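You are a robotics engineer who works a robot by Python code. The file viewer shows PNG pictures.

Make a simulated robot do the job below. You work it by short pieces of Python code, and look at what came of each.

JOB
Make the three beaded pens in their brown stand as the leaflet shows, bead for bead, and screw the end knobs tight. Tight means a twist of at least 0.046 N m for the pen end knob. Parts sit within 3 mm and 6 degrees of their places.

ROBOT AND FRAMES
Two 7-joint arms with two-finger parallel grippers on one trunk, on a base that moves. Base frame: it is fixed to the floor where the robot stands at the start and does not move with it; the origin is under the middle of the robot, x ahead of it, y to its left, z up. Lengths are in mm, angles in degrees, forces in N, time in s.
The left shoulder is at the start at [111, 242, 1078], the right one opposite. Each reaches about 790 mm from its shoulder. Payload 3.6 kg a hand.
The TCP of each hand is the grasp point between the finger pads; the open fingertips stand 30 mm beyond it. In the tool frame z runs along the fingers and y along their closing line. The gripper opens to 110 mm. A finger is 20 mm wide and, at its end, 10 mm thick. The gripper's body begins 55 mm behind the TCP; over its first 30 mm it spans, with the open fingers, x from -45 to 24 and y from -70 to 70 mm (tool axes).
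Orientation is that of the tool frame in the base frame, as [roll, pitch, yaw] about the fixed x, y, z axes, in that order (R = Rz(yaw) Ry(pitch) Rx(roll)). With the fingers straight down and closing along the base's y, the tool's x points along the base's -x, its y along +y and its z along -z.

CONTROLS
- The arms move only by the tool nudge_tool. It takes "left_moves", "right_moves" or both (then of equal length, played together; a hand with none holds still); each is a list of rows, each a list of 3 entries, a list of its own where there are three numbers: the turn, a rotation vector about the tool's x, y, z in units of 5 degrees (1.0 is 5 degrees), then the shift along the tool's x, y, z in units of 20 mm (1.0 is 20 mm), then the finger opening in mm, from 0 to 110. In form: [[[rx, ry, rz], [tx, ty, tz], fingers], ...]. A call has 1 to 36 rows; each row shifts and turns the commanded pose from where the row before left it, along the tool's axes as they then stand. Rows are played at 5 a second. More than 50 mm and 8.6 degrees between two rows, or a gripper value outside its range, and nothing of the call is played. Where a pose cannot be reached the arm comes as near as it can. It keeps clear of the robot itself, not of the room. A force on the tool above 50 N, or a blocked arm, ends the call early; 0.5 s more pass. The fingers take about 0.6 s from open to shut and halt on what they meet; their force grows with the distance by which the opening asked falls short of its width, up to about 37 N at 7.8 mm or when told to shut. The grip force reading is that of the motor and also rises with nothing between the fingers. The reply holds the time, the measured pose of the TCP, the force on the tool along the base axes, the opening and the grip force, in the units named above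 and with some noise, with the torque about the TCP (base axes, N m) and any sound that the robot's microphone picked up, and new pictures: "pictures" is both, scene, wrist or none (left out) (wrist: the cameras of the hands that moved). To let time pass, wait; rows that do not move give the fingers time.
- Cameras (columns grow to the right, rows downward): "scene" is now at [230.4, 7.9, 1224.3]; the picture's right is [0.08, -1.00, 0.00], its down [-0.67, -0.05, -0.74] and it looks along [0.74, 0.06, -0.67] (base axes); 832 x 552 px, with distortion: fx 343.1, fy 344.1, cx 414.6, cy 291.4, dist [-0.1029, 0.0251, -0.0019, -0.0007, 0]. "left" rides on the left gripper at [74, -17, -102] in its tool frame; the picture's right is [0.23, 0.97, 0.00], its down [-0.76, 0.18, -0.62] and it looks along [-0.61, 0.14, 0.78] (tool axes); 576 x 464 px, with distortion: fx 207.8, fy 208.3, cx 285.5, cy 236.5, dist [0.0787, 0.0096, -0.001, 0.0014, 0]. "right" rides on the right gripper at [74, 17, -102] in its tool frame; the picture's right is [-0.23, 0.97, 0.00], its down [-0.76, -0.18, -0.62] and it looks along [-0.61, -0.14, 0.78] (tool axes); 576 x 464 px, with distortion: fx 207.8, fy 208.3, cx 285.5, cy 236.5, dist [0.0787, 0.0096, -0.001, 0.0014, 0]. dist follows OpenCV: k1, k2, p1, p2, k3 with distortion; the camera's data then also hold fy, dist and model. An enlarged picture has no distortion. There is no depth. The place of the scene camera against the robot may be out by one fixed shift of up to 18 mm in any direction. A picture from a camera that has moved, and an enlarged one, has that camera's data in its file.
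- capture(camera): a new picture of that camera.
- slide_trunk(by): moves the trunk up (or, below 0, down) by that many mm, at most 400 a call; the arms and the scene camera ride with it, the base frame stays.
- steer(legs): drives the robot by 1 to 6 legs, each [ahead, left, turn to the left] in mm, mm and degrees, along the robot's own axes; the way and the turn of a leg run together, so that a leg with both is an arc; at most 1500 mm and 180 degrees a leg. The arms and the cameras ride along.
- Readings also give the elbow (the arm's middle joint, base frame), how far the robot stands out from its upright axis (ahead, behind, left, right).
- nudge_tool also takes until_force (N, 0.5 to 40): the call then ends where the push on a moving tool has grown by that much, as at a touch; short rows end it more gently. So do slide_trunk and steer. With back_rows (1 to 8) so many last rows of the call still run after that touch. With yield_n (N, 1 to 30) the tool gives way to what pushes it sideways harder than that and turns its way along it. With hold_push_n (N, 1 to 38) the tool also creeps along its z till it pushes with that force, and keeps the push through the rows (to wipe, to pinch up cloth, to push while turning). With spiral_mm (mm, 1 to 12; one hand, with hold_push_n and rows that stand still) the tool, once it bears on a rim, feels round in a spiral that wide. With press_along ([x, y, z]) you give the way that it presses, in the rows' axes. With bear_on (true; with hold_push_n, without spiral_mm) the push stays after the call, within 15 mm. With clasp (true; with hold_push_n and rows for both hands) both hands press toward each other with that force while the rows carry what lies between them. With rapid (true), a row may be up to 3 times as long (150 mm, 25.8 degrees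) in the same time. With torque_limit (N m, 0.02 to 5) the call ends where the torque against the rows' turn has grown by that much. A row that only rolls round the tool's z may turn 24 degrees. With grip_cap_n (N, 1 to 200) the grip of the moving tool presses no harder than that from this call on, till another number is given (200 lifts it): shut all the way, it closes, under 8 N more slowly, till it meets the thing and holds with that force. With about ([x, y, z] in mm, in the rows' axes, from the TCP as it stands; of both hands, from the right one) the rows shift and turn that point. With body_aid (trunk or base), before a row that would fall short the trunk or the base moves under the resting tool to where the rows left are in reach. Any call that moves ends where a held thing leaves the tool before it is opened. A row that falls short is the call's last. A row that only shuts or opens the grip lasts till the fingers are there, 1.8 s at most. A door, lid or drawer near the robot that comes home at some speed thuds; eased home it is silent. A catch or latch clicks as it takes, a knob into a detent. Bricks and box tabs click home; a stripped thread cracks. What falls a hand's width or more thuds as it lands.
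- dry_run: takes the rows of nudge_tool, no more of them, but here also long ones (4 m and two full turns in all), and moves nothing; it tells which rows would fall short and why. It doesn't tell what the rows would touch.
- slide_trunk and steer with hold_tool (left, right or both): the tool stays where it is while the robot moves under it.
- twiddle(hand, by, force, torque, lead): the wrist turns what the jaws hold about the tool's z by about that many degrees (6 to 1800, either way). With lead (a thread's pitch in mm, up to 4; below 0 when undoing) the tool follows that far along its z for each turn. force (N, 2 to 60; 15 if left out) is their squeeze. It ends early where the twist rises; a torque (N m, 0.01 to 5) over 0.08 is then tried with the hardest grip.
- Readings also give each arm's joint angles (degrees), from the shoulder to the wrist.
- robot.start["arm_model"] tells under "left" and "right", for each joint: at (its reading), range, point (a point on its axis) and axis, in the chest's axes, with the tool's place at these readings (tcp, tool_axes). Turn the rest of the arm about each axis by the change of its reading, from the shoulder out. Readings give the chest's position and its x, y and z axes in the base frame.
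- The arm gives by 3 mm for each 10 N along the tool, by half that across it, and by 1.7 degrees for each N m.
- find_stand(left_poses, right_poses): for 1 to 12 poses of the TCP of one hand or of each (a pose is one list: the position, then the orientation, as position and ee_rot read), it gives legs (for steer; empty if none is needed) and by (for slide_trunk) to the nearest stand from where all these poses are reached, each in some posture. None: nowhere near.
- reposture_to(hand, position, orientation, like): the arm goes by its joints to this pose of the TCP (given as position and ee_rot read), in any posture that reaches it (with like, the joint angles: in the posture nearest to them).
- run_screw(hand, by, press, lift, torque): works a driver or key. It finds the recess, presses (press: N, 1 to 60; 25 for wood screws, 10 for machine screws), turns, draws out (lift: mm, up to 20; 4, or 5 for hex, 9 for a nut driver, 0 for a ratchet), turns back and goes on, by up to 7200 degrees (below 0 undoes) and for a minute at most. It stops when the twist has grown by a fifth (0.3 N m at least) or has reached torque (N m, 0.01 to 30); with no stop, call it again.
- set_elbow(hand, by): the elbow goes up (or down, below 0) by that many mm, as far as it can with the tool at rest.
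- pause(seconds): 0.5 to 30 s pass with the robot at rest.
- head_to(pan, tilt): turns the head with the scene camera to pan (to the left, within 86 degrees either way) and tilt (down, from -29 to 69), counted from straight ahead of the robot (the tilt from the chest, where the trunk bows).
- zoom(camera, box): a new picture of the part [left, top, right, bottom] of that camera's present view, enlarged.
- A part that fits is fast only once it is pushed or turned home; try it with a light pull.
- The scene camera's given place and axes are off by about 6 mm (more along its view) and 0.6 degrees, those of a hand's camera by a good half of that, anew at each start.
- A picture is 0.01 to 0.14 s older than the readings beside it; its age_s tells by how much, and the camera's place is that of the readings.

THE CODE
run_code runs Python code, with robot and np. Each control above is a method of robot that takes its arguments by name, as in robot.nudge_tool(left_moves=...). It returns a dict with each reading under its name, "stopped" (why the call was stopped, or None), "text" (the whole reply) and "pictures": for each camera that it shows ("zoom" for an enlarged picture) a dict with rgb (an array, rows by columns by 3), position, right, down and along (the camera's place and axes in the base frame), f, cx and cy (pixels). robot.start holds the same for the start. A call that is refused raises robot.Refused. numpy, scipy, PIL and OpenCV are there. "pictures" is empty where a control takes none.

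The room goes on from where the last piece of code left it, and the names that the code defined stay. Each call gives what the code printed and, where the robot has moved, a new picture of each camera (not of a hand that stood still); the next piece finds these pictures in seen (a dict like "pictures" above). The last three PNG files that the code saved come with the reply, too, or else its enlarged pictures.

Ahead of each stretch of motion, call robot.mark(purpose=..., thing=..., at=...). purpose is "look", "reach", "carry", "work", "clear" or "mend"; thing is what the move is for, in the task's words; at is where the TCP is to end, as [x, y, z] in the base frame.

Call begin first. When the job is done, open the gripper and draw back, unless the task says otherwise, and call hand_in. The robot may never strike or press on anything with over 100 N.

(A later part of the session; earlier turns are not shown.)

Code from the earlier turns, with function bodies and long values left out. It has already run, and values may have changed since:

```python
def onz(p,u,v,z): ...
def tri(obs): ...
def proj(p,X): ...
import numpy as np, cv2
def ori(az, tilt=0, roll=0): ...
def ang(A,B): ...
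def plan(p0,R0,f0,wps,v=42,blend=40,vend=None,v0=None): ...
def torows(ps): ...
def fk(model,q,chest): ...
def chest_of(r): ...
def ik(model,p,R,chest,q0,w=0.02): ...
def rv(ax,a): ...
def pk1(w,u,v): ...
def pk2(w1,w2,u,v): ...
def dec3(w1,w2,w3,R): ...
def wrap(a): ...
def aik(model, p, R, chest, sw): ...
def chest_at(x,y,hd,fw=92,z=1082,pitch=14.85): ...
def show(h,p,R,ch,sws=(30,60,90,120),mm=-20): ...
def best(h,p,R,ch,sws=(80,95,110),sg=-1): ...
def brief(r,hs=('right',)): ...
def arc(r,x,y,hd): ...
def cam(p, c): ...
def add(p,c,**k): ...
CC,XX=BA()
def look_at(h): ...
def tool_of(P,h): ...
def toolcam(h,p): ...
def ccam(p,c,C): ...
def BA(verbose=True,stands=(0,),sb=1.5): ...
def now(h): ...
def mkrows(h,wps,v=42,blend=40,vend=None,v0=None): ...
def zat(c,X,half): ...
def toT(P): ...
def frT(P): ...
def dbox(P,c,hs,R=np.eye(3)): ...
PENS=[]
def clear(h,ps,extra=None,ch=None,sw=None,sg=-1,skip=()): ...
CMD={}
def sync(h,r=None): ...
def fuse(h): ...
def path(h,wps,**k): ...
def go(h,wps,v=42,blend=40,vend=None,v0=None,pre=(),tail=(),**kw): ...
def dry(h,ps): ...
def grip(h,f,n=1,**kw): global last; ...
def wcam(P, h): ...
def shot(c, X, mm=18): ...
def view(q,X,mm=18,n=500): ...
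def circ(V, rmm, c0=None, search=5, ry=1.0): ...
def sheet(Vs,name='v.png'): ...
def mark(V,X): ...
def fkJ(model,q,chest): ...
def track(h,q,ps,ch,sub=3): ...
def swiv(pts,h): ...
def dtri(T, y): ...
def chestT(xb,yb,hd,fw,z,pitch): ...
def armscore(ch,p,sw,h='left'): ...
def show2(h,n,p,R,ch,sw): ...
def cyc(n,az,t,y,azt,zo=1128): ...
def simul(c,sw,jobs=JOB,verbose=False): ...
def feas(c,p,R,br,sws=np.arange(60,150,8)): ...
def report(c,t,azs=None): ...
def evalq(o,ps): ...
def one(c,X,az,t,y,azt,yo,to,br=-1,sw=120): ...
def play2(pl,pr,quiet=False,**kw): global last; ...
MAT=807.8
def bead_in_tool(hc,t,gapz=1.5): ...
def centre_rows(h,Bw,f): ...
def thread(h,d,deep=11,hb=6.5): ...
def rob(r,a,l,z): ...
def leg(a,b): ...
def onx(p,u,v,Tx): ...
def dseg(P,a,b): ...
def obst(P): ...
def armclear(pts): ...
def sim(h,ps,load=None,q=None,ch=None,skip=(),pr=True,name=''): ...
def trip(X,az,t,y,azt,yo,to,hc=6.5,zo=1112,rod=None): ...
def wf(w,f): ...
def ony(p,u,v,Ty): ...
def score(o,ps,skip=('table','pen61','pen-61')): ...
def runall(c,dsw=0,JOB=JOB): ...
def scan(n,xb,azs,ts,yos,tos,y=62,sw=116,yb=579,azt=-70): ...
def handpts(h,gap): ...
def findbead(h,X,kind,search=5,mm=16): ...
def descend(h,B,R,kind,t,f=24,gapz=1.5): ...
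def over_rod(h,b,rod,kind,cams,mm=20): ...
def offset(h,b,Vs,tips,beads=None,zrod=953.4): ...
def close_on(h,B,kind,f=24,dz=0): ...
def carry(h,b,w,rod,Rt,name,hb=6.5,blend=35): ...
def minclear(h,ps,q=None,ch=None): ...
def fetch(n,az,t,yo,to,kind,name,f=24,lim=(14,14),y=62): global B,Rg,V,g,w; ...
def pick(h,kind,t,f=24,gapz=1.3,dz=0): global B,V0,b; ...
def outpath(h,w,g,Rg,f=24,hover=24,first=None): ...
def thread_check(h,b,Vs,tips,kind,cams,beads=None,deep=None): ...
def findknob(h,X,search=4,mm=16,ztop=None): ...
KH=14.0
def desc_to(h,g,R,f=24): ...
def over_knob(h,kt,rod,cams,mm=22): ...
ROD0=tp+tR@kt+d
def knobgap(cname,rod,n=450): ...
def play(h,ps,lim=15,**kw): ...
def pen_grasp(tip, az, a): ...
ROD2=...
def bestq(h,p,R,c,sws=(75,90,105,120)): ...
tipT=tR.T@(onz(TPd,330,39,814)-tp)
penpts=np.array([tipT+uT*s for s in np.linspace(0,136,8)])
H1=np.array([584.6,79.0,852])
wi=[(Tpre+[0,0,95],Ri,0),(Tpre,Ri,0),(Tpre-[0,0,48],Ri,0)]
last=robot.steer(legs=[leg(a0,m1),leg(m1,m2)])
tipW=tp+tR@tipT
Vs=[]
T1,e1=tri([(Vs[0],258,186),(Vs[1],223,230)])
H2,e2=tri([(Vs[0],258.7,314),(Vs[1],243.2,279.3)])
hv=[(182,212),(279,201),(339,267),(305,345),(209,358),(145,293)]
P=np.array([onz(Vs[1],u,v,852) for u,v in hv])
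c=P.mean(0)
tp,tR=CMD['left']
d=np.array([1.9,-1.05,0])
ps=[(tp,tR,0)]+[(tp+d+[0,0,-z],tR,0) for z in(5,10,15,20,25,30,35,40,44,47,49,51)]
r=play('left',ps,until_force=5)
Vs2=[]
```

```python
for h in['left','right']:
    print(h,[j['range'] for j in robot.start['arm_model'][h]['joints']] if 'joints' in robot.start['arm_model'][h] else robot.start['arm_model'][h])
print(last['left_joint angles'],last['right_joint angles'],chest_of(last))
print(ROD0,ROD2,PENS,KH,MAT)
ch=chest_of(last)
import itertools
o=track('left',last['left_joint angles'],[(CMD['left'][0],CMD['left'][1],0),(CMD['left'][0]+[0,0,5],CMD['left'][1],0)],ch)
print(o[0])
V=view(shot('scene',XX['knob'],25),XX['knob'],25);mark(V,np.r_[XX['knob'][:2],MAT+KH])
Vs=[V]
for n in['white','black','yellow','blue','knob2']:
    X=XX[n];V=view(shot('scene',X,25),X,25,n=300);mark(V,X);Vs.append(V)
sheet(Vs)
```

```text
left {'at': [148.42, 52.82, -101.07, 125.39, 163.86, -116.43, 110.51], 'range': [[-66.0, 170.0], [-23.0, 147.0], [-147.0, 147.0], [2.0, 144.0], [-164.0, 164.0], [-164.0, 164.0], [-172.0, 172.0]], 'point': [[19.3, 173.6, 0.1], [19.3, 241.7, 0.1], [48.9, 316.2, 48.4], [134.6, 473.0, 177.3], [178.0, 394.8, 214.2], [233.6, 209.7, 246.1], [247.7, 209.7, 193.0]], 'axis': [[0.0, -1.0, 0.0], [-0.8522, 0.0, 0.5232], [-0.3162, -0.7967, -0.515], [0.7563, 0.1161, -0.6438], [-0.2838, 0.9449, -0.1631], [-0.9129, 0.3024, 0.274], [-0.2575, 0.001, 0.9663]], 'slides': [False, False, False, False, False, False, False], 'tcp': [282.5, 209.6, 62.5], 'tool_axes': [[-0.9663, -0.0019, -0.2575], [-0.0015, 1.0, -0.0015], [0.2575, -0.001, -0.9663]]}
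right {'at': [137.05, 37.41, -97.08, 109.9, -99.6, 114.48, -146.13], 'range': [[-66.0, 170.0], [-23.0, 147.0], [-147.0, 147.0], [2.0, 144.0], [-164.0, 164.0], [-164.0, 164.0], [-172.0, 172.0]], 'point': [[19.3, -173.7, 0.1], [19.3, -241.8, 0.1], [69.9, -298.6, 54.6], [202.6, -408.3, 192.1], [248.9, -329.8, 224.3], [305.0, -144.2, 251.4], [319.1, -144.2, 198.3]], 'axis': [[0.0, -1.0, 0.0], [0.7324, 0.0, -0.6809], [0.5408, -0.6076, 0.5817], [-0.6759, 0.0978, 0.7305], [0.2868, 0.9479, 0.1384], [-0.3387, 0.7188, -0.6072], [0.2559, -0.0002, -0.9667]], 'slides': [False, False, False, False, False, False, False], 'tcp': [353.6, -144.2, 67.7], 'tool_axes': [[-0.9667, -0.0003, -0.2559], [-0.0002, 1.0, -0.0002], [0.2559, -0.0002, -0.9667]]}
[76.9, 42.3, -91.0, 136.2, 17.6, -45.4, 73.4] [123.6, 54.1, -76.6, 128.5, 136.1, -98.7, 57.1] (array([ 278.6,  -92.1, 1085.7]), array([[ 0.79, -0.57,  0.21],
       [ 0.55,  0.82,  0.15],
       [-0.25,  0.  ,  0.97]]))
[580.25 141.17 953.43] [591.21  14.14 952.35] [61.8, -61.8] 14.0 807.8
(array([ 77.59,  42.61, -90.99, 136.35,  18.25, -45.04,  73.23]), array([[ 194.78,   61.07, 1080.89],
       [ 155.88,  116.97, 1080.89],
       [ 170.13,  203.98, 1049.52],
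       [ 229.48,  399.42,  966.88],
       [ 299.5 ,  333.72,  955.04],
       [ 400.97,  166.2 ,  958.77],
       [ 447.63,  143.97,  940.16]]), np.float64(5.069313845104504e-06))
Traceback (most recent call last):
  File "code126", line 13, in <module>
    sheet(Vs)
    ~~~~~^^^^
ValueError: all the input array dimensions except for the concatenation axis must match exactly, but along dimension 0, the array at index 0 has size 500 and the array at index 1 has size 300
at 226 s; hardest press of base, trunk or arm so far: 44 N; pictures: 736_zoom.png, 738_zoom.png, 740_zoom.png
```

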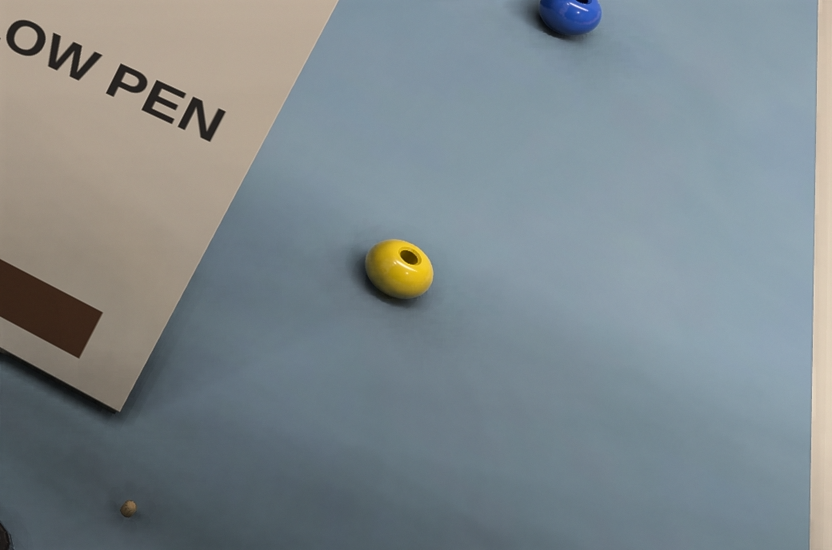

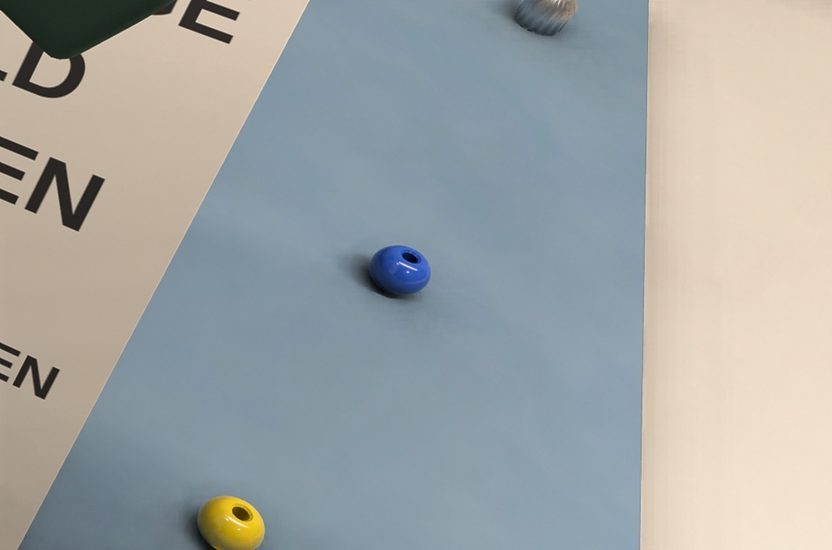

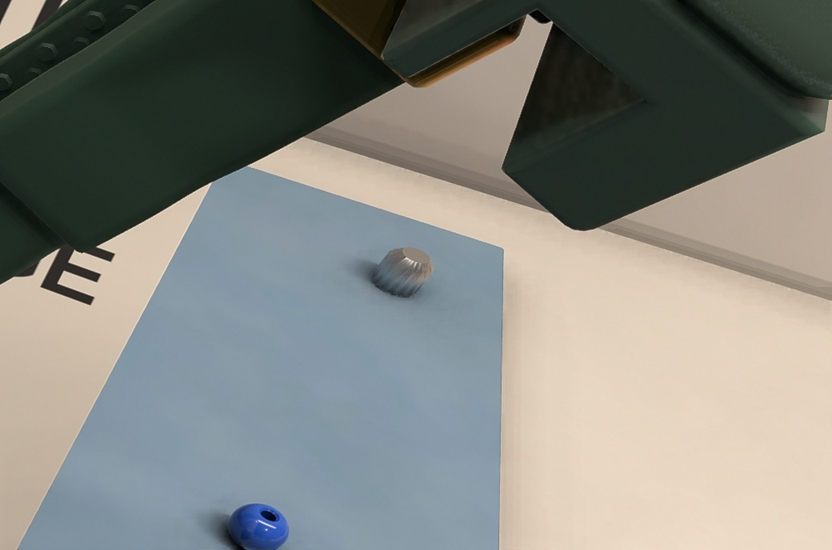

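```python
PENS[:]=[61.8,0,-61.8]
ROD2=np.array([589.5,17.0,953.4]);ROD1=np.array([585.3,78.6,953.4])
tp,tR=CMD['left'];K0=np.r_[500.3,223.7,MAT+32]
print(wcam(robot.capture(camera='scene')['pictures']['scene'],'s')['position'] if 0 else shot('scene',ROD2)['position'])
def way_knob(azp):
    Rk=ori(azp,0)
    w=[(tp-30*tR[:,2]+[0,0,2],tR,28),(tp+[-62,38,22],ori(-26,58),28),(K0+[-8,-14,62],ori((azp-26)/2,18),24),(K0+[0,0,40],Rk,24),(K0+[0,0,24],Rk,24)]
    return [(tp,tR,0),(tp,tR,28)]+plan(tp,tR,28,w,blend=25)[1:],Rk
for azp in(-45,-30,-10,10):
    ps,Rk=way_knob(azp);print(azp)
    o=sim('left',ps+[(K0,Rk,24)])
print(type(o))
ch=chest_of(last)
ps,Rk=way_knob(-20)
q=track('left',last['left_joint angles'],ps,ch)[-1][0]
for azt in(-20,30,60,90):
    Rt=ori(azt,0);th=ROD2+[0,0,30+8]
    p2=plan(K0,Rk,0,[(K0+[0,0,120],Rk,0),(th+[-45,50,35],ori(azt-10,0),0),(th+[0,0,16],Rt,0),(th,Rt,0)])
    o=track('left',q,p2,ch);q2=o[-1][0];print('az',azt,np.round(q2),'err %.1f'%max(x[2] for x in o),'E',np.round(o[-1][1][3]))
    p3=[(th,ori(azt-a,0),0) for a in range(0,241,20)]
    o=track('left',q2,p3,ch)
    for x in o[::len(o)//4]:print('    ',np.round(x[0]),'%.1f'%x[2],np.round(x[1][3]),armclear(x[1]))
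```

```text
[ 388.15  -13.05 1220.61]
-45
 left 15 rows; arm {} err 10.0 sw 117 [124, 31, -123, 117, 116, -74, 21] {'hand-table': (2.0, 14), 'hand-pen0': (4.5, 0), 'hand-pen61': (13.1, 1), 'hand-stand': (17.0, 0), 'hand-pen-61': (29.7, 0)}
-30
 left 14 rows; arm {} err 9.3 sw 116 [123, 31, -122, 117, 116, -75, 36] {'hand-table': (2.0, 13), 'hand-pen0': (4.5, 0), 'hand-pen61': (12.9, 1), 'hand-stand': (17.0, 0), 'hand-pen-61': (29.7, 0)}
-10
 left 15 rows; arm {} err 10.4 sw 115 [123, 31, -122, 117, 116, -75, 56] {'hand-table': (2.0, 14), 'hand-pen0': (4.5, 0), 'hand-pen61': (13.2, 1), 'hand-stand': (17.0, 0), 'hand-pen-61': (29.7, 0)}
10
 left 16 rows; arm {} err 10.5 sw 114 [122, 32, -120, 117, 116, -77, 77] {'hand-table': (2.0, 15), 'hand-pen0': (4.5, 0), 'hand-pen61': (13.1, 1), 'hand-stand': (17.0, 0), 'hand-pen-61': (29.7, 0)}
<class 'list'>
az -20 [ 141.   -5. -108.   93.  152.  -85.   55.] err 0.0 E [ 395.  218. 1257.]
     [ 137.   -4. -103.   93.  149.  -90.   40.] 0.0 [ 402.  230. 1239.] {'leaf': np.float64(191.2676264160385), 'rib': np.float64(198.56923745744086), 'wall': np.float64(483.3984513322457), 'handle': np.float64(684.2206360325613), 'table': np.float64(318.6044635303696)}
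     [ 124.   -2.  -91.   93.  143. -106.   -7.] 0.0 [ 420.  251. 1184.] {'leaf': np.float64(191.2645574265319), 'rib': np.float64(198.56619039479133), 'wall': np.float64(483.39492406056763), 'handle': np.float64(659.1158504903192), 'table': np.float64(312.5647458978894)}
     [ 112.   -3.  -79.   93.  142. -124.  -54.] 0.0 [ 433.  255. 1128.] {'leaf': np.float64(191.23447950145444), 'rib': np.float64(198.5384359858179), 'wall': np.float64(483.36033849713044), 'handle': np.float64(637.0260343845966), 'table': np.float64(266.54746390142543)}
     [ 102.   -6.  -69.   93.  146. -145.  -99.] 0.0 [ 442.  244. 1078.] {'leaf': np.float64(191.218785258948), 'rib': np.float64(198.52425574814026), 'wall': np.float64(483.34230470850105), 'handle': np.float64(628.945523449236), 'table': np.float64(215.9508760928482)}
az 30 [ 150.   -8. -116.   93.  160.  -75.   94.] err 0.0 E [ 380.  186. 1288.]
     [ 146.   -6. -112.   93.  156.  -80.   80.] 0.0 [ 388.  203. 1274.] {'leaf': np.float64(191.2415672742153), 'rib': np.float64(198.54532253888027), 'wall': np.float64(483.3684742773264), 'handle': np.float64(694.4833610495881), 'table': np.float64(318.6044751824101)}
     [133.  -3. -99.  93. 146. -95.  34.] 0.0 [ 408.  239. 1222.] {'leaf': np.float64(191.27093479560563), 'rib': np.float64(198.57226745421448), 'wall': np.float64(483.4022576502192), 'handle': np.float64(676.8924328740479), 'table': np.float64(318.6044611118443)}
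     [ 120.   -2.  -87.   93.  142. -112.  -13.] 0.0 [ 424.  254. 1166.] {'leaf': np.float64(191.26177761716096), 'rib': np.float64(198.56361576802502), 'wall': np.float64(483.3917282736039), 'handle': np.float64(651.1327707684176), 'table': np.float64(299.55305759013964)}
     [ 109.   -4.  -76.   93.  142. -130.  -60.] 0.0 [ 437.  253. 1111.] {'leaf': np.float64(191.23140482621707), 'rib': np.float64(198.53564076277078), 'wall': np.float64(483.3568069155506), 'handle': np.float64(632.8227825851429), 'table': np.float64(249.7877670771149)}
az 60 [ 151.   -9. -118.   93.  162.  -74.  122.] err 0.0 E [ 378.  180. 1293.]
     [ 147.   -7. -114.   93.  157.  -78.  108.] 0.0 [ 385.  197. 1279.] {'leaf': np.float64(191.22017983371256), 'rib': np.float64(198.52560448669652), 'wall': np.float64(483.3438750910592), 'handle': np.float64(694.9967574148199), 'table': np.float64(318.6044780718725)}
     [ 134.   -3. -101.   93.  147.  -93.   63.] 0.0 [ 406.  235. 1229.] {'leaf': np.float64(191.26264720983625), 'rib': np.float64(198.5647689385433), 'wall': np.float64(483.3927263811112), 'handle': np.float64(679.8914941121827), 'table': np.float64(318.6044607158296)}
     [ 122.   -2.  -89.   93.  142. -109.   16.] 0.0 [ 423.  253. 1173.] {'leaf': np.float64(191.2742099662448), 'rib': np.float64(198.57520503100892), 'wall': np.float64(483.40602680562074), 'handle': np.float64(653.9796685171854), 'table': np.float64(304.42896691074685)}
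     [ 110.   -4.  -77.   93.  142. -128.  -32.] 0.0 [ 435.  254. 1118.] {'leaf': np.float64(191.25094131402363), 'rib': np.float64(198.5536276229857), 'wall': np.float64(483.37927400007766), 'handle': np.float64(634.2146118705963), 'table': np.float64(256.0801062757795)}
az 90 [ 151.   -9. -118.   93.  162.  -74.  152.] err 0.0 E [ 378.  181. 1292.]
     [ 147.   -7. -113.   93.  157.  -78.  138.] 0.0 [ 385.  198. 1278.] {'leaf': np.float64(191.2003658161925), 'rib': np.float64(198.50726925868236), 'wall': np.float64(483.32108721678674), 'handle': np.float64(694.9761865857226), 'table': np.float64(318.60447791722703)}
     [ 134.   -3. -101.   93.  147.  -93.   93.] 0.0 [ 406.  236. 1228.] {'leaf': np.float64(191.24631365281698), 'rib': np.float64(198.5498121439571), 'wall': np.float64(483.37394183694516), 'handle': np.float64(679.4265442269672), 'table': np.float64(318.604459721555)}
     [ 122.   -2.  -88.   93.  142. -110.   46.] 0.0 [ 423.  254. 1172.] {'leaf': np.float64(191.27778962595954), 'rib': np.float64(198.5786764013482), 'wall': np.float64(483.41014475594636), 'handle': np.float64(653.5406570801618), 'table': np.float64(303.6864858942066)}
     [ 110.   -4.  -77.   93.  142. -128.   -1.] 0.0 [ 436.  254. 1117.] {'leaf': np.float64(191.27103230421196), 'rib': np.float64(198.57222253080394), 'wall': np.float64(483.4023813976096), 'handle': np.float64(633.988280741537), 'table': np.float64(255.11839591200635)}
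at 226 s; hardest press of base, trunk or arm so far: 44 N; pictures: 742_zoom.png
```

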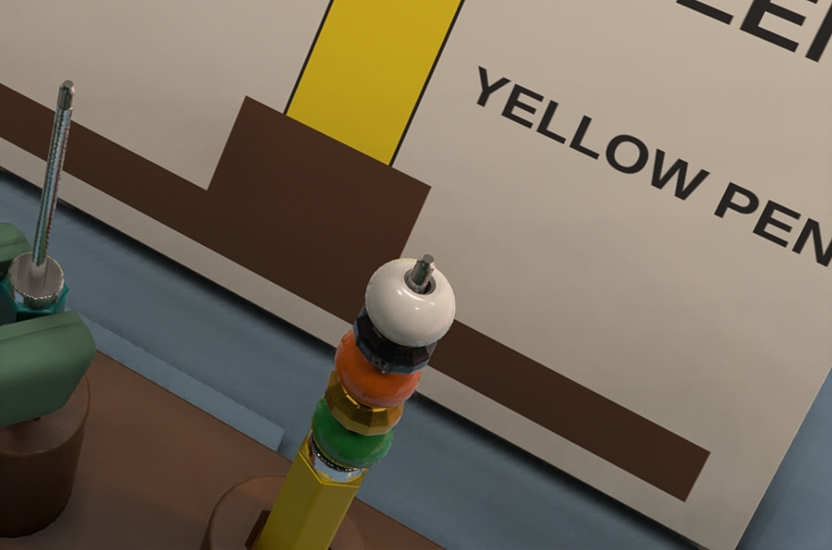

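```python
Vs=[knobgap('scene',ROD0),knobgap('right',ROD0),knobgap('left',ROD0)];sheet(Vs)
tp,tR=CMD['left'];hov=ROD0+[0,0,52]
def way_pink(az):
    w=[(tp-17*tR[:,2]+[0,0,10],tR,26),(tp+[-26,4,75],ori(-22,58),26),(hov+[-32,-26,22],ori((az-22)/2,25),24),(hov+[-3,-3,14],ori(az,2),24),(hov,ori(az,0),24)]
    return [(tp,tR,0),(tp,tR,26)]+plan(tp,tR,26,w,blend=25,vend=8)[1:]
for az in(0,15):
    ps=way_pink(az);o=sim('left',ps)
    for p in ps: pass
    o=track('left',last['left_joint angles'],ps,ch,sub=1)
    for x,p in zip(o,ps[1:]):print(np.round(p[0]),np.round(x[0]),'%.1f'%x[2],{k:round(v[0]) for k,v in clear('left',[p,p]).items()})
    p3=[(hov-[0,0,23],ori(az-a,0),0) for a in range(0,161,20)]
    o=track('left',o[-1][0],p3,ch)
    for x in o[::len(o)//3]:print('    ',np.round(x[0]),'%.1f'%x[2],np.round(x[1][3]),min(armclear(x[1]).values()))
```

```text
scene top [231.21 111.38  51.49] bead [234.6  306.67  87.81] dz 23.14
right top [233.28  77.42  50.25] bead [237.99 323.43  86.74] dz 23.50
left top [219.61 125.98  48.77] bead [217.02 326.13  86.99] dz 19.86
 left 14 rows; arm {} err 7.3 sw 114 [133, 15, -103, 97, 147, -99, 73] {'hand-pen0': (3.4, 1), 'hand-pen61': (13.9, 1), 'hand-stand': (17.0, 0), 'hand-table': (28.4, 0), 'hand-pen-61': (30.6, 0)}
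[562.  89. 890.] [ 77.  43. -91. 136.  17. -45.  73.] 0.0 {'hand-pen0': 4, 'hand-pen61': 14, 'hand-stand': 17, 'hand-table': 28, 'hand-pen-61': 31}
[551.  94. 902.] [ 78.  45. -91. 139.  19. -45.  73.] 0.0 {'hand-pen0': 3, 'hand-pen61': 14, 'hand-stand': 29, 'hand-pen-61': 37, 'hand-table': 44}
[543.  95. 928.] [ 87.  45. -91. 143.  33. -54.  76.] 0.1 {'hand-pen0': 8, 'hand-pen61': 16, 'hand-pen-61': 41, 'hand-stand': 54}
[538.  94. 960.] [101.  41. -91. 143.  54. -61.  78.] 7.3 {'hand-pen0': 10, 'hand-pen61': 23, 'hand-pen-61': 43}
[539.  98. 977.] [109.  39. -91. 143.  69. -68.  82.] 0.0 {'hand-pen0': 18, 'hand-pen61': 22, 'hand-pen-61': 48}
[541. 102. 991.] [117.  36. -91. 139.  83. -71.  82.] 0.0 {'hand-pen61': 19, 'hand-pen0': 24, 'hand-pen-61': 56}
[ 544.  107. 1004.] [123.  34. -91. 134.  97. -74.  80.] 0.0 {'hand-pen61': 24, 'hand-pen0': 32}
[ 546.  112. 1017.] [129.  30. -92. 128. 110. -78.  77.] 0.0 {'hand-pen61': 34, 'hand-pen0': 42}
[ 551.  117. 1026.] [132.  27. -94. 122. 121. -83.  76.] 0.0 {'hand-pen61': 42, 'hand-pen0': 48}
[ 559.  124. 1024.] [134.  24. -96. 115. 129. -87.  74.] 0.0 {'hand-pen61': 39, 'hand-pen0': 46}
[ 567.  130. 1022.] [134.  20. -99. 108. 137. -91.  74.] 0.0 {'hand-pen61': 37, 'hand-pen0': 45}
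[ 573.  135. 1021.] [ 135.   18. -101.  103.  143.  -95.   74.] 0.0 {'hand-pen61': 35, 'hand-pen0': 45}
[ 578.  139. 1017.] [ 135.   16. -102.   99.  147.  -98.   73.] 0.0 {'hand-pen61': 32, 'hand-pen0': 44}
[ 580.  141. 1005.] [ 133.   15. -103.   97.  147.  -98.   73.] 0.0 {'hand-pen61': 21, 'hand-pen0': 38}
     [ 127.   16. -100.   99.  142. -101.   57.] 0.0 [ 359.  327. 1193.] 186.18784564938343
     [ 120.   16.  -91.   99.  141. -111.   24.] 0.0 [ 366.  336. 1159.] 186.19857914187742
     [ 112.   16.  -82.   99.  141. -122.   -9.] 0.0 [ 373.  338. 1126.] 186.19121230041793
     [ 105.   14.  -74.   99.  143. -134.  -40.] 0.0 [ 380.  335. 1093.] 186.17167283550063
 left 14 rows; arm {} err 5.4 sw 114 [133, 15, -103, 97, 147, -99, 88] {'hand-pen0': (3.5, 0), 'hand-pen61': (14.0, 1), 'hand-stand': (17.0, 0), 'hand-table': (28.4, 0), 'hand-pen-61': (30.6, 0)}
[562.  89. 890.] [ 77.  43. -91. 136.  17. -45.  73.] 0.0 {'hand-pen0': 4, 'hand-pen61': 14, 'hand-stand': 17, 'hand-table': 28, 'hand-pen-61': 31}
[551.  95. 903.] [ 79.  45. -91. 139.  20. -45.  73.] 0.0 {'hand-pen0': 4, 'hand-pen61': 14, 'hand-stand': 30, 'hand-pen-61': 38, 'hand-table': 46}
[543.  95. 933.] [ 89.  44. -92. 144.  35. -55.  77.] 1.3 {'hand-pen0': 8, 'hand-pen61': 17, 'hand-pen-61': 41, 'hand-stand': 58}
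[538.  94. 965.] [103.  41. -91. 144.  57. -63.  80.] 5.1 {'hand-pen0': 11, 'hand-pen61': 25, 'hand-pen-61': 44}
[539.  99. 980.] [111.  38. -91. 143.  71. -71.  86.] 0.0 {'hand-pen0': 18, 'hand-pen61': 21, 'hand-pen-61': 50}
[542. 103. 993.] [118.  35. -91. 139.  85. -74.  87.] 0.0 {'hand-pen61': 19, 'hand-pen0': 25, 'hand-pen-61': 58}
[ 544.  108. 1006.] [125.  32. -92. 134.  99. -78.  87.] 0.0 {'hand-pen61': 26, 'hand-pen0': 33}
[ 547.  112. 1019.] [130.  29. -93. 128. 111. -82.  87.] 0.0 {'hand-pen61': 37, 'hand-pen0': 42}
[ 551.  118. 1026.] [133.  25. -94. 121. 122. -85.  86.] 0.0 {'hand-pen61': 43, 'hand-pen0': 47}
[ 559.  124. 1024.] [134.  23. -97. 115. 129. -88.  87.] 0.0 {'hand-pen61': 40, 'hand-pen0': 44}
[ 567.  130. 1022.] [135.  20. -99. 108. 137. -92.  87.] 0.0 {'hand-pen61': 37, 'hand-pen0': 43}
[ 573.  135. 1021.] [ 136.   17. -101.  103.  143.  -95.   88.] 0.0 {'hand-pen61': 35, 'hand-pen0': 44}
[ 577.  138. 1017.] [ 135.   15. -103.   99.  147.  -97.   88.] 0.0 {'hand-pen61': 32, 'hand-pen0': 43}
[ 580.  141. 1005.] [ 134.   15. -104.   97.  147.  -98.   87.] 0.0 {'hand-pen61': 21, 'hand-pen0': 37}
     [ 127.   16. -100.   99.  142. -100.   71.] 0.0 [ 359.  326. 1195.] 186.18035099716334
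     [ 120.   16.  -91.   99.  141. -110.   39.] 0.0 [ 366.  335. 1161.] 186.19776754777718
     [ 113.   16.  -83.   99.  141. -121.    6.] 0.0 [ 373.  338. 1128.] 186.197346497376
     [ 106.   15.  -75.   99.  143. -133.  -26.] 0.0 [ 380.  335. 1095.] 186.1817086991256
at 226 s; hardest press of base, trunk or arm so far: 44 N; pictures: v.png
```

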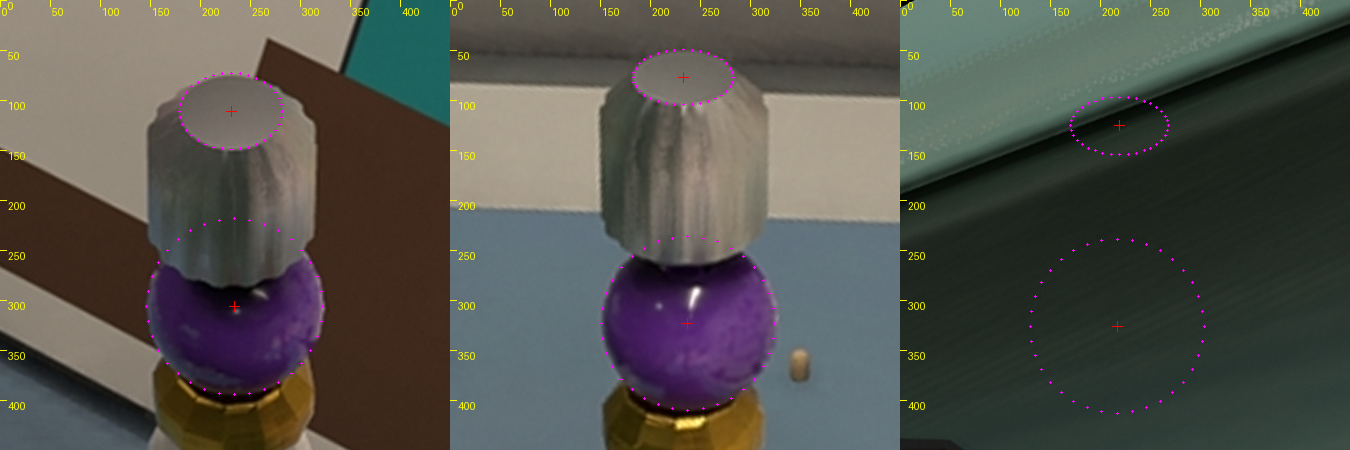

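```python
def way_pink(az):
    w=[(tp-15*tR[:,2]+[0,0,12],ori(-25,68),26),(tp+[-22,3,55],ori(-24,50),26),(tp+[-20,6,100],ori(-16,30),25),(hov+[-24,-24,20],ori(az/2-6,12),24),(hov+[-2,-2,14],ori(az,1),24),(hov,ori(az,0),24)]
    return [(tp,tR,0),(tp,tR,26)]+plan(tp,tR,26,w,blend=25,vend=8)[1:]
ps=way_pink(8);o=sim('left',ps)
o=track('left',last['left_joint angles'],ps,ch,sub=1)
for x,p in zip(o,ps[1:]):print(np.round(p[0]),np.round(x[0]),'%.1f'%x[2],{k:round(v[0]) for k,v in clear('left',[p,p]).items()})
print(dry('left',ps))
K,e=tri([(Vs[0],231.2,111.4),(Vs[1],233.3,77.4)]);print(K,e)
```

```text
left 14 rows; arm {} err 0.0 sw 116 [135, 14, -105, 97, 148, -97, 79] {'hand-pen0': (3.2, 1), 'hand-pen61': (13.9, 1), 'hand-stand': (17.0, 0), 'hand-table': (28.4, 0), 'hand-pen-61': (30.6, 0)}
[562.  89. 890.] [ 77.  43. -91. 136.  17. -45.  73.] 0.0 {'hand-pen0': 4, 'hand-pen61': 14, 'hand-stand': 17, 'hand-table': 28, 'hand-pen-61': 31}
[552.  94. 904.] [ 81.  44. -92. 139.  23. -48.  73.] 0.0 {'hand-pen0': 3, 'hand-pen61': 14, 'hand-stand': 30, 'hand-pen-61': 37, 'hand-table': 50}
[547.  94. 918.] [ 89.  43. -93. 142.  37. -55.  74.] 0.0 {'hand-pen0': 7, 'hand-pen61': 16, 'hand-pen-61': 39, 'hand-stand': 43}
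[543.  93. 935.] [ 99.  40. -94. 142.  54. -61.  75.] 0.0 {'hand-pen0': 7, 'hand-pen61': 19, 'hand-pen-61': 40, 'hand-stand': 56}
[541.  93. 951.] [108.  37. -94. 141.  70. -66.  77.] 0.0 {'hand-pen0': 8, 'hand-pen61': 20, 'hand-pen-61': 42}
[541.  94. 967.] [116.  33. -94. 137.  85. -71.  79.] 0.0 {'hand-pen0': 12, 'hand-pen61': 23, 'hand-pen-61': 44}
[542.  95. 983.] [123.  30. -94. 133.  99. -74.  79.] 0.0 {'hand-pen0': 16, 'hand-pen61': 25, 'hand-pen-61': 48}
[545. 100. 997.] [128.  27. -95. 127. 111. -78.  78.] 0.0 {'hand-pen0': 23, 'hand-pen61': 24, 'hand-pen-61': 56}
[ 550.  107. 1009.] [132.  24. -96. 121. 122. -82.  78.] 0.0 {'hand-pen61': 29, 'hand-pen0': 31}
[ 555.  115. 1021.] [135.  21. -98. 115. 132. -87.  79.] 0.0 {'hand-pen61': 38, 'hand-pen0': 40}
[ 563.  124. 1024.] [ 137.   19. -100.  108.  140.  -91.   79.] 0.0 {'hand-pen61': 40, 'hand-pen0': 44}
[ 572.  133. 1021.] [ 137.   16. -103.  102.  145.  -94.   79.] 0.0 {'hand-pen61': 36, 'hand-pen0': 44}
[ 578.  139. 1017.] [ 136.   15. -104.   98.  148.  -97.   80.] 0.0 {'hand-pen61': 32, 'hand-pen0': 44}
[ 580.  141. 1005.] [ 135.   14. -105.   97.  148.  -96.   79.] 0.0 {'hand-pen61': 21, 'hand-pen0': 38}
every row is in reach
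[580.68 140.93 964.97] [0.43, 0.43]
at 226 s; hardest press of base, trunk or arm so far: 44 N; pictures: scene
```

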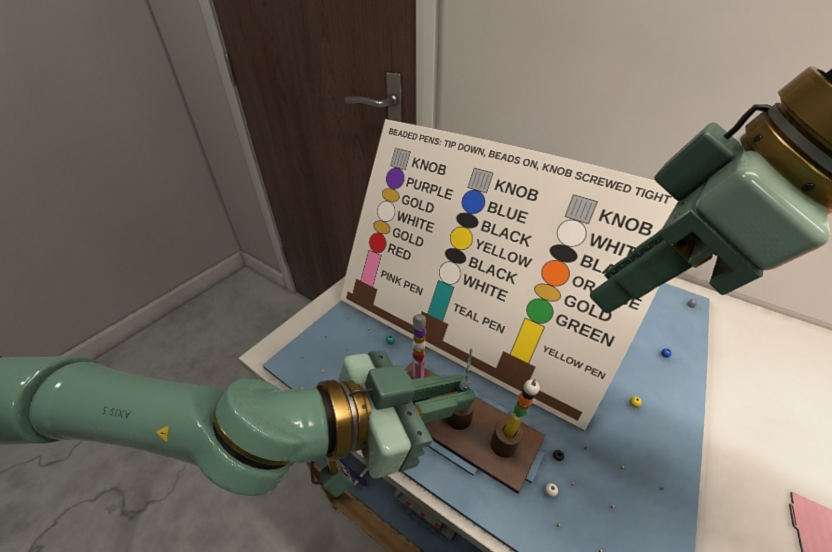

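```python
ps=[(p,R,min(f,24) if i else f) for i,(p,R,f) in enumerate(way_pink(8))]
robot.mark(purpose='reach',thing='end knob of the pink pen',at=[580.6,141,984])
r=play('left',ps)
K1,V=findknob('left',K,ztop=964.6)
V2=knobgap('scene',ROD0,n=500);V3=knobgap('right',ROD0,n=500)
sheet([V,V2,V3])
```

```text
t=229.6 stop=None
 left p=[580.0, 140.1, 1006.0] rot=[179.7, -0.1, -171.9] F=[0.3, -0.8, -0.7] T=[0.05, -0.02, -0.04] gap=23.4 gf=0.1
   q=[134.1, 14.1, -103.6, 97.3, 147.6, -98.2, 81.0] E=[353.8, 313.4, 1225.9]
  cmd [ 580.05  140.87 1005.18] err (array([-0.56, -0.12, -1.56]), array([-0.25, -1.07,  0.57]), array([0.29, 0.14, 0.16]))
knob top [579.57 139.97 964.6 ] moved [-1.11 -0.96] r 4.07
scene top [254.87 125.55  57.18] bead [258.63 341.63  97.83] dz 23.05
right top [292.77 141.92  56.89] bead [260.25 359.08  95.84] dz 18.67
at 230 s; hardest press of base, trunk or arm so far: 44 N; pictures: scene, left, v.png
```

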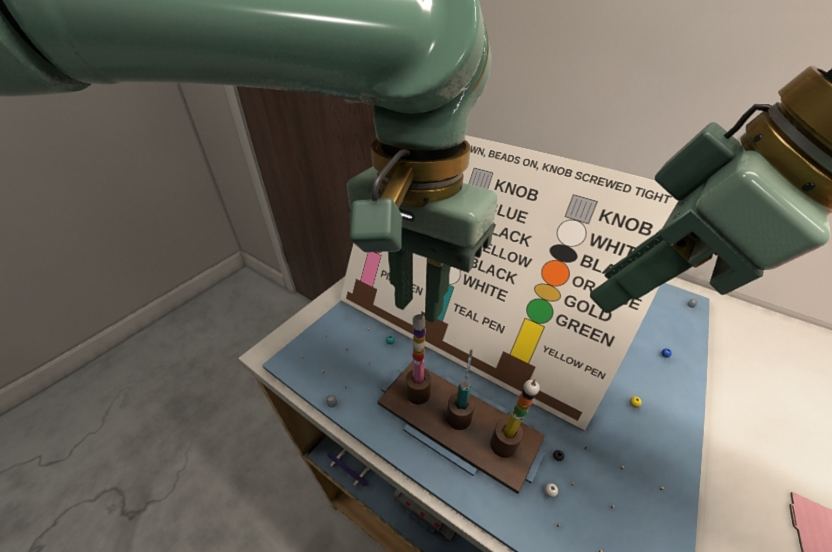

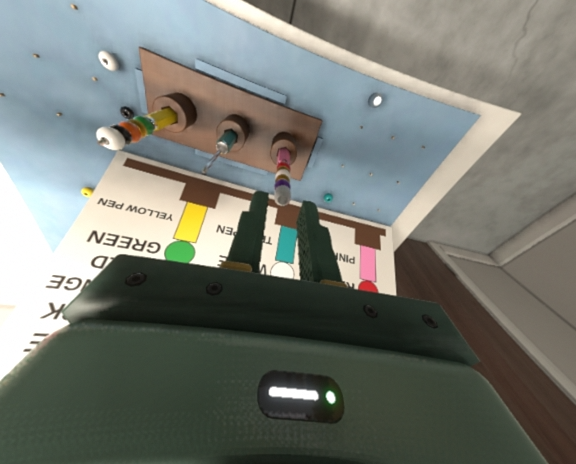

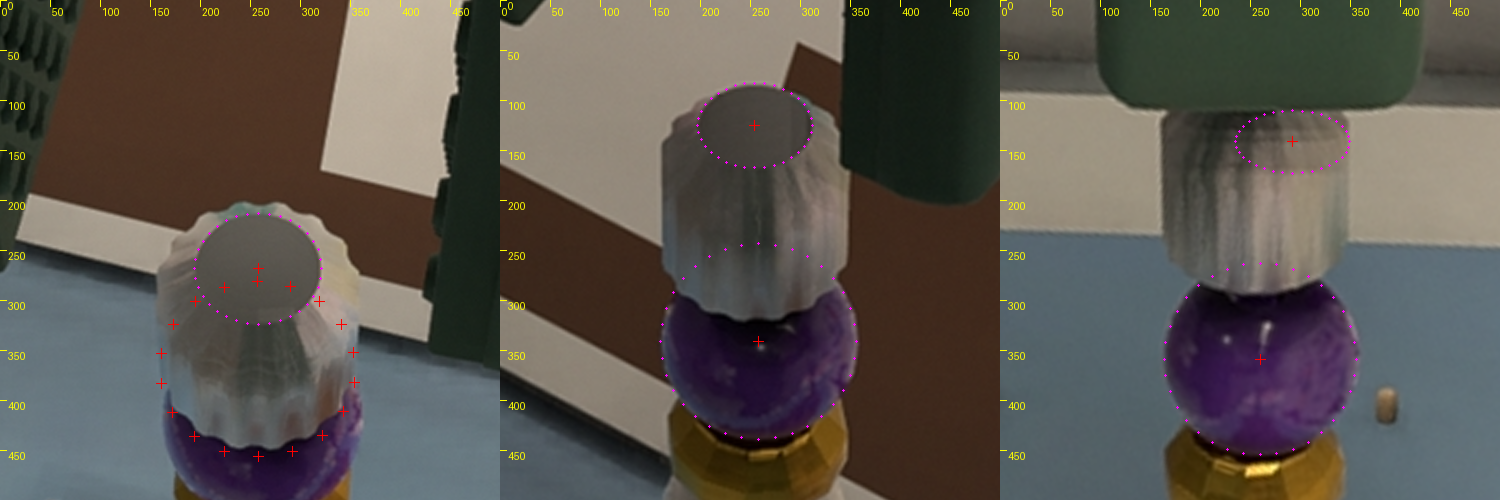

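```python
tp,tR=CMD['left'];g=np.array([579.7,140.2,983.6])
r=desc_to('left',g,tR,f=21)
robot.mark(purpose='work',thing='end knob of the pink pen',at=(g-[0,0,2.5]).tolist())
r=robot.twiddle(hand='left',by=720,force=15,torque=0.07,lead=0.5);print(r['text'])
last=r;sync('left',r)
X=ROD0+[0,0,-2];sheet([view(shot(k,X),X,18) for k in('left','scene','right')])
```

```text
t=231.1 stop=None
 left p=[580.4, 137.6, 983.7] rot=[179.7, -0.2, -171.9] F=[-0.7, 0.5, 0.0] T=[-0.02, 0.01, 0.01] gap=20.2 gf=0.0
   q=[131.8, 14.1, -104.4, 98.7, 144.1, -95.9, 81.3] E=[358.9, 315.5, 1211.4]
  cmd [579.65 139.66 983.55] err (array([-1.03, -0.63, -0.38]), array([ 0.7, -2.6,  0.1]), array([0.17, 0.12, 0.14]))
clock: 267.2
left_position: [580.2, 140.5, 982.1]
left_ee_rot: [-179.8, -0.2, 7.4]
left_force: [-0.2, 0.4, -0.4]
left_mean force: [-0.06, -0.05, 0.2]
left_wrist_torque: [0.02, 0.0, 0.0]
left_finger_gap: 20.0
left_grip_force: 0.0
left_joint angles: [115.3, 16.0, -85.4, 99.3, 140.6, -117.8, -83.5]
left_elbow: [371.7, 339.3, 1137.8]
right_position: [642.0, -19.3, 1065.9]
right_ee_rot: [180.0, 25.2, -93.5]
right_force: [-0.4, -0.1, -0.5]
right_mean force: [-0.08, -0.26, 0.17]
right_wrist_torque: [-0.03, 0.01, -0.02]
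right_finger_gap: 24.4
right_grip_force: 0.0
right_joint angles: [123.6, 54.1, -76.6, 128.5, 136.1, -98.7, 57.1]
right_elbow: [723.5, -361.3, 1152.6]
trunk travel left (down, up): [-198.0, 565.0]
robot x, y, heading: [200.9, -140.1, 34.8]
stands out: [569.0, 301.0, 355.0, 545.0]
chest position: [278.8, -92.0, 1085.7]
chest axes: [[0.7937, 0.5525, -0.2544], [-0.5713, 0.8208, 0.0001], [0.2089, 0.1452, 0.9671]]
head pan, tilt: [4.4, 42.0]
hardest press of base, trunk or arm so far: 44 N
stops so far: 2
fingers rolled: 720.0
strokes: 5
at 267 s; hardest press of base, trunk or arm so far: 44 N; pictures: scene, left, v.png
```

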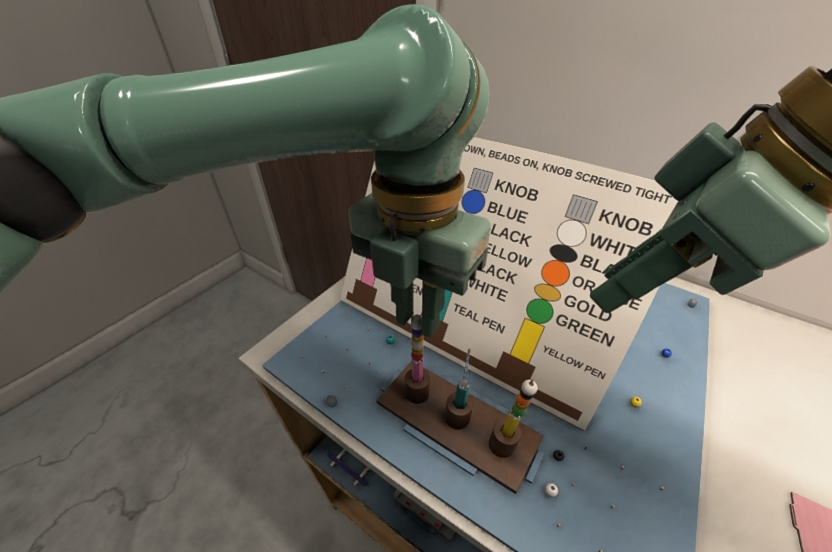

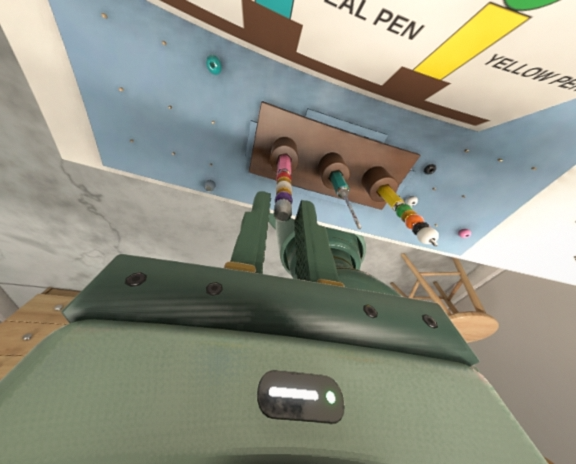

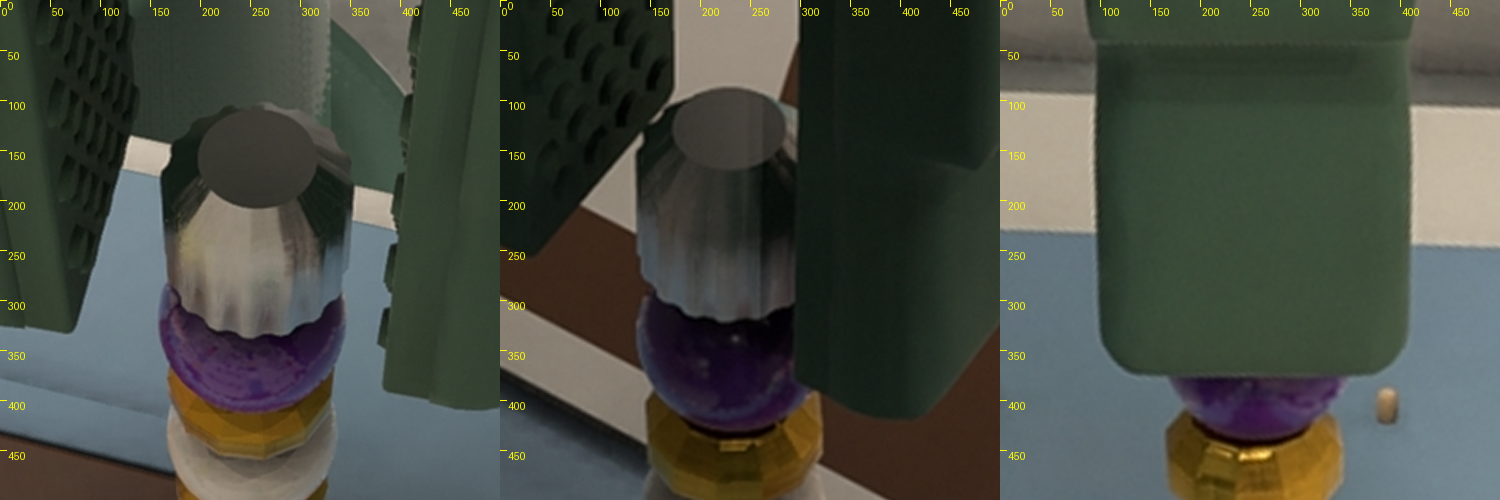

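```python
Vs=[]
for X in(np.r_[frT([0,0,0])[:2],852],np.r_[frT([0,-62,0])[:2],852],np.r_[frT([0,62,0])[:2],852]):
    V=view(shot('scene',X,22),X,22,n=400);mark(V,X);Vs.append(V)
X=XX['white'];V=view(shot('scene',X,22),X,22,n=400);mark(V,X);Vs.append(V)
sheet(Vs);print(frT([0,0,0]))
V=view(shot('left',H1,120),H1,120,n=900);sheet([V],'w.png')
```

```text
[582.9  79.4   0. ]
at 267 s; hardest press of base, trunk or arm so far: 44 N; pictures: v.png, w.png
```

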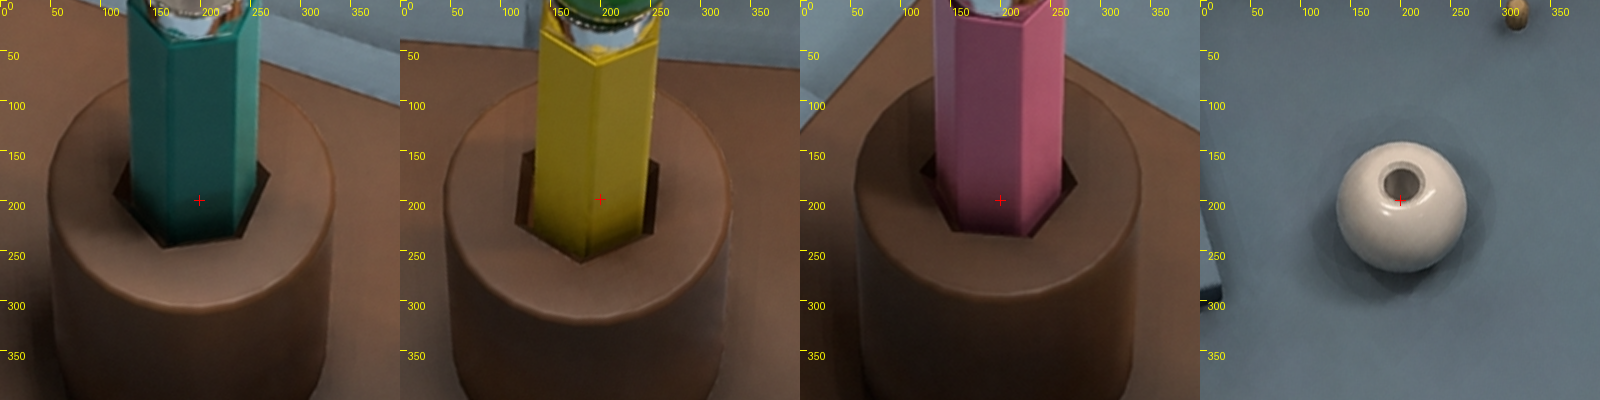

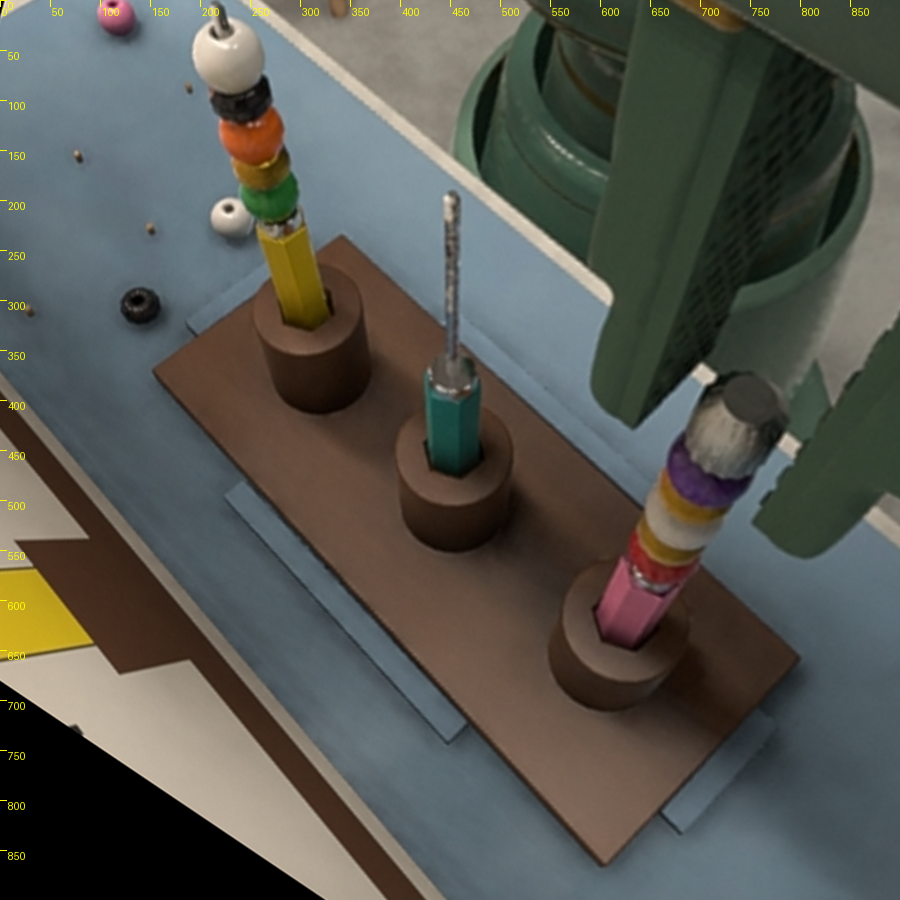

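```python
def brieft(r):
    print('\n'.join(l for l in r['text'].split('\n') if not l.startswith(('trunk','robot x','stands','chest','head')) and not l.startswith(other)))
other='right_'
r=robot.twiddle(hand='left',by=540,force=13,torque=0.07,lead=1.0);brieft(r);print(r['stopped'])
last=r;sync('left',r)
X=ROD0+[0,0,-2];sheet([view(shot(k,X),X,18) for k in('left','scene','right')])
```

```text
clock: 301.6
left_position: [579.3, 144.0, 983.2]
left_ee_rot: [-179.7, -0.2, 6.4]
left_force: [0.3, 0.6, 0.0]
left_mean force: [0.02, 0.08, 0.26]
left_wrist_torque: [-0.01, -0.02, -0.01]
left_finger_gap: 21.2
left_grip_force: 0.1
left_joint angles: [115.1, 16.0, -85.6, 99.2, 140.5, -117.9, -84.6]
left_elbow: [369.6, 340.2, 1141.2]
hardest press of base, trunk or arm so far: 44 N
stops so far: 2
fingers rolled: 540.0
strokes: 5
None
at 302 s; hardest press of base, trunk or arm so far: 44 N; pictures: scene, v.png
```

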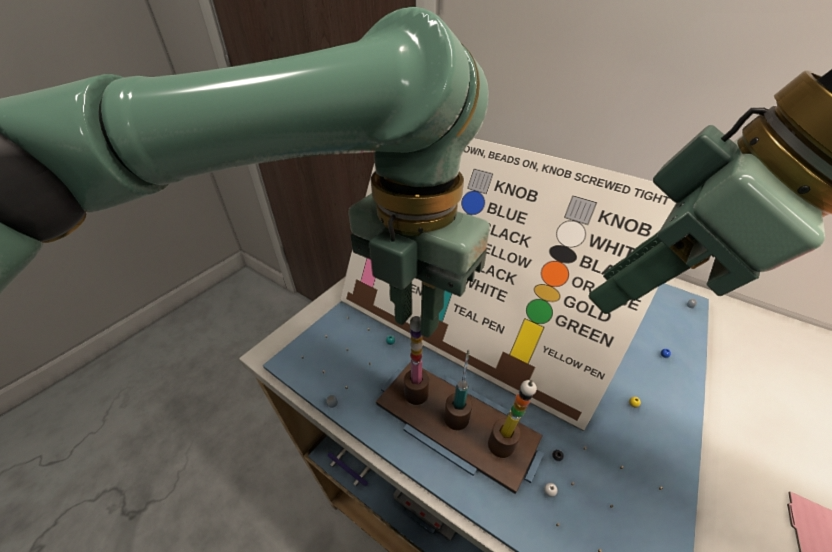

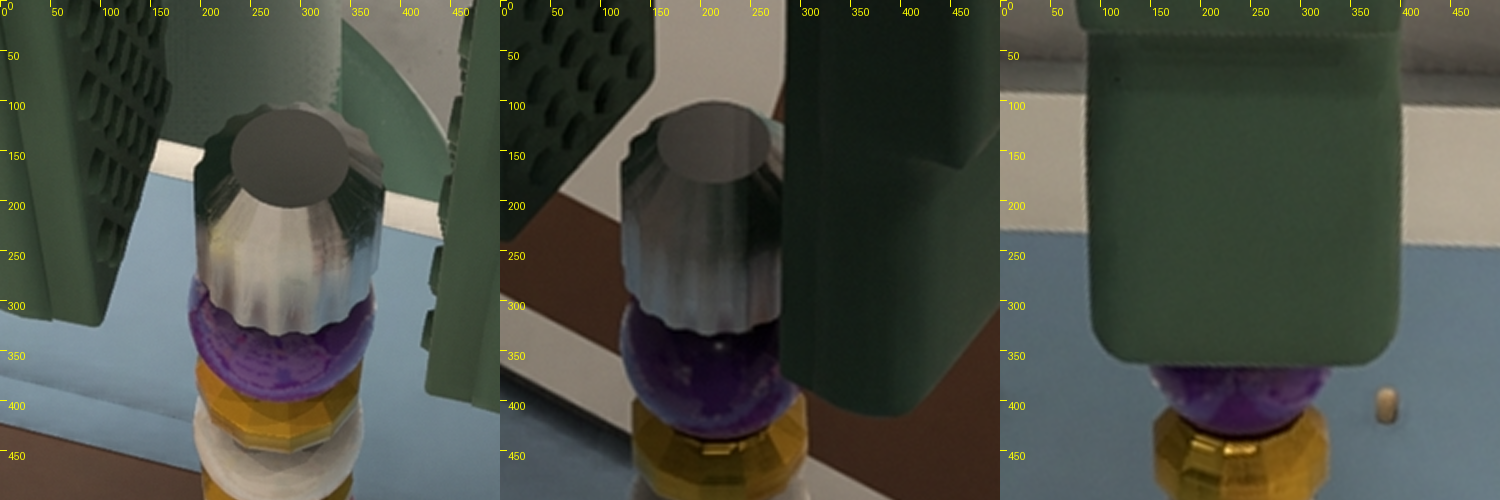

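```python
def kgap2(rod,cams,top=None,n=500):
    Vs=[];ob=[];ot=[]
    X=rod+[0,0,-2]
    for k in cams:
        V=view(shot(k,X),X,18,n=n);el=abs(V['along'][2])
        c=circ(V,4.03,proj(V,rod+[0,0,8]),3.5,ry=el);c2=circ(V,7.05,proj(V,rod-[0,0,12.3]),3.5)
        print(k,np.round(c,1),np.round(c2,1));Vs.append(V);ot.append((V,c[0],c[1]));ob.append((V,c2[0],c2[1]))
    T,e=tri(ot);B,e2=tri(ob);print('top',T,e,'bead',B,e2,'d',T-B);return Vs
Vs=kgap2(ROD0+[-0.5,1.5,0],['left','scene']);sheet(Vs)
X=ROD0+[0,0,-45];sheet([view(shot(k,X,65),X,65,n=700) for k in('left','scene')],'w.png')
```

```text
left [265.9 157.9  58.8] [260.3 308.9  93.2]
scene [235.  145.7  57.1] [237.4 345.8  97.4]
top [578.85 143.42 962.58] [0.09, 0.09] bead [578.85 143.17 941.44] [0.03, 0.03] d [ 0.01  0.25 21.15]
at 302 s; hardest press of base, trunk or arm so far: 44 N; pictures: v.png, w.png
```

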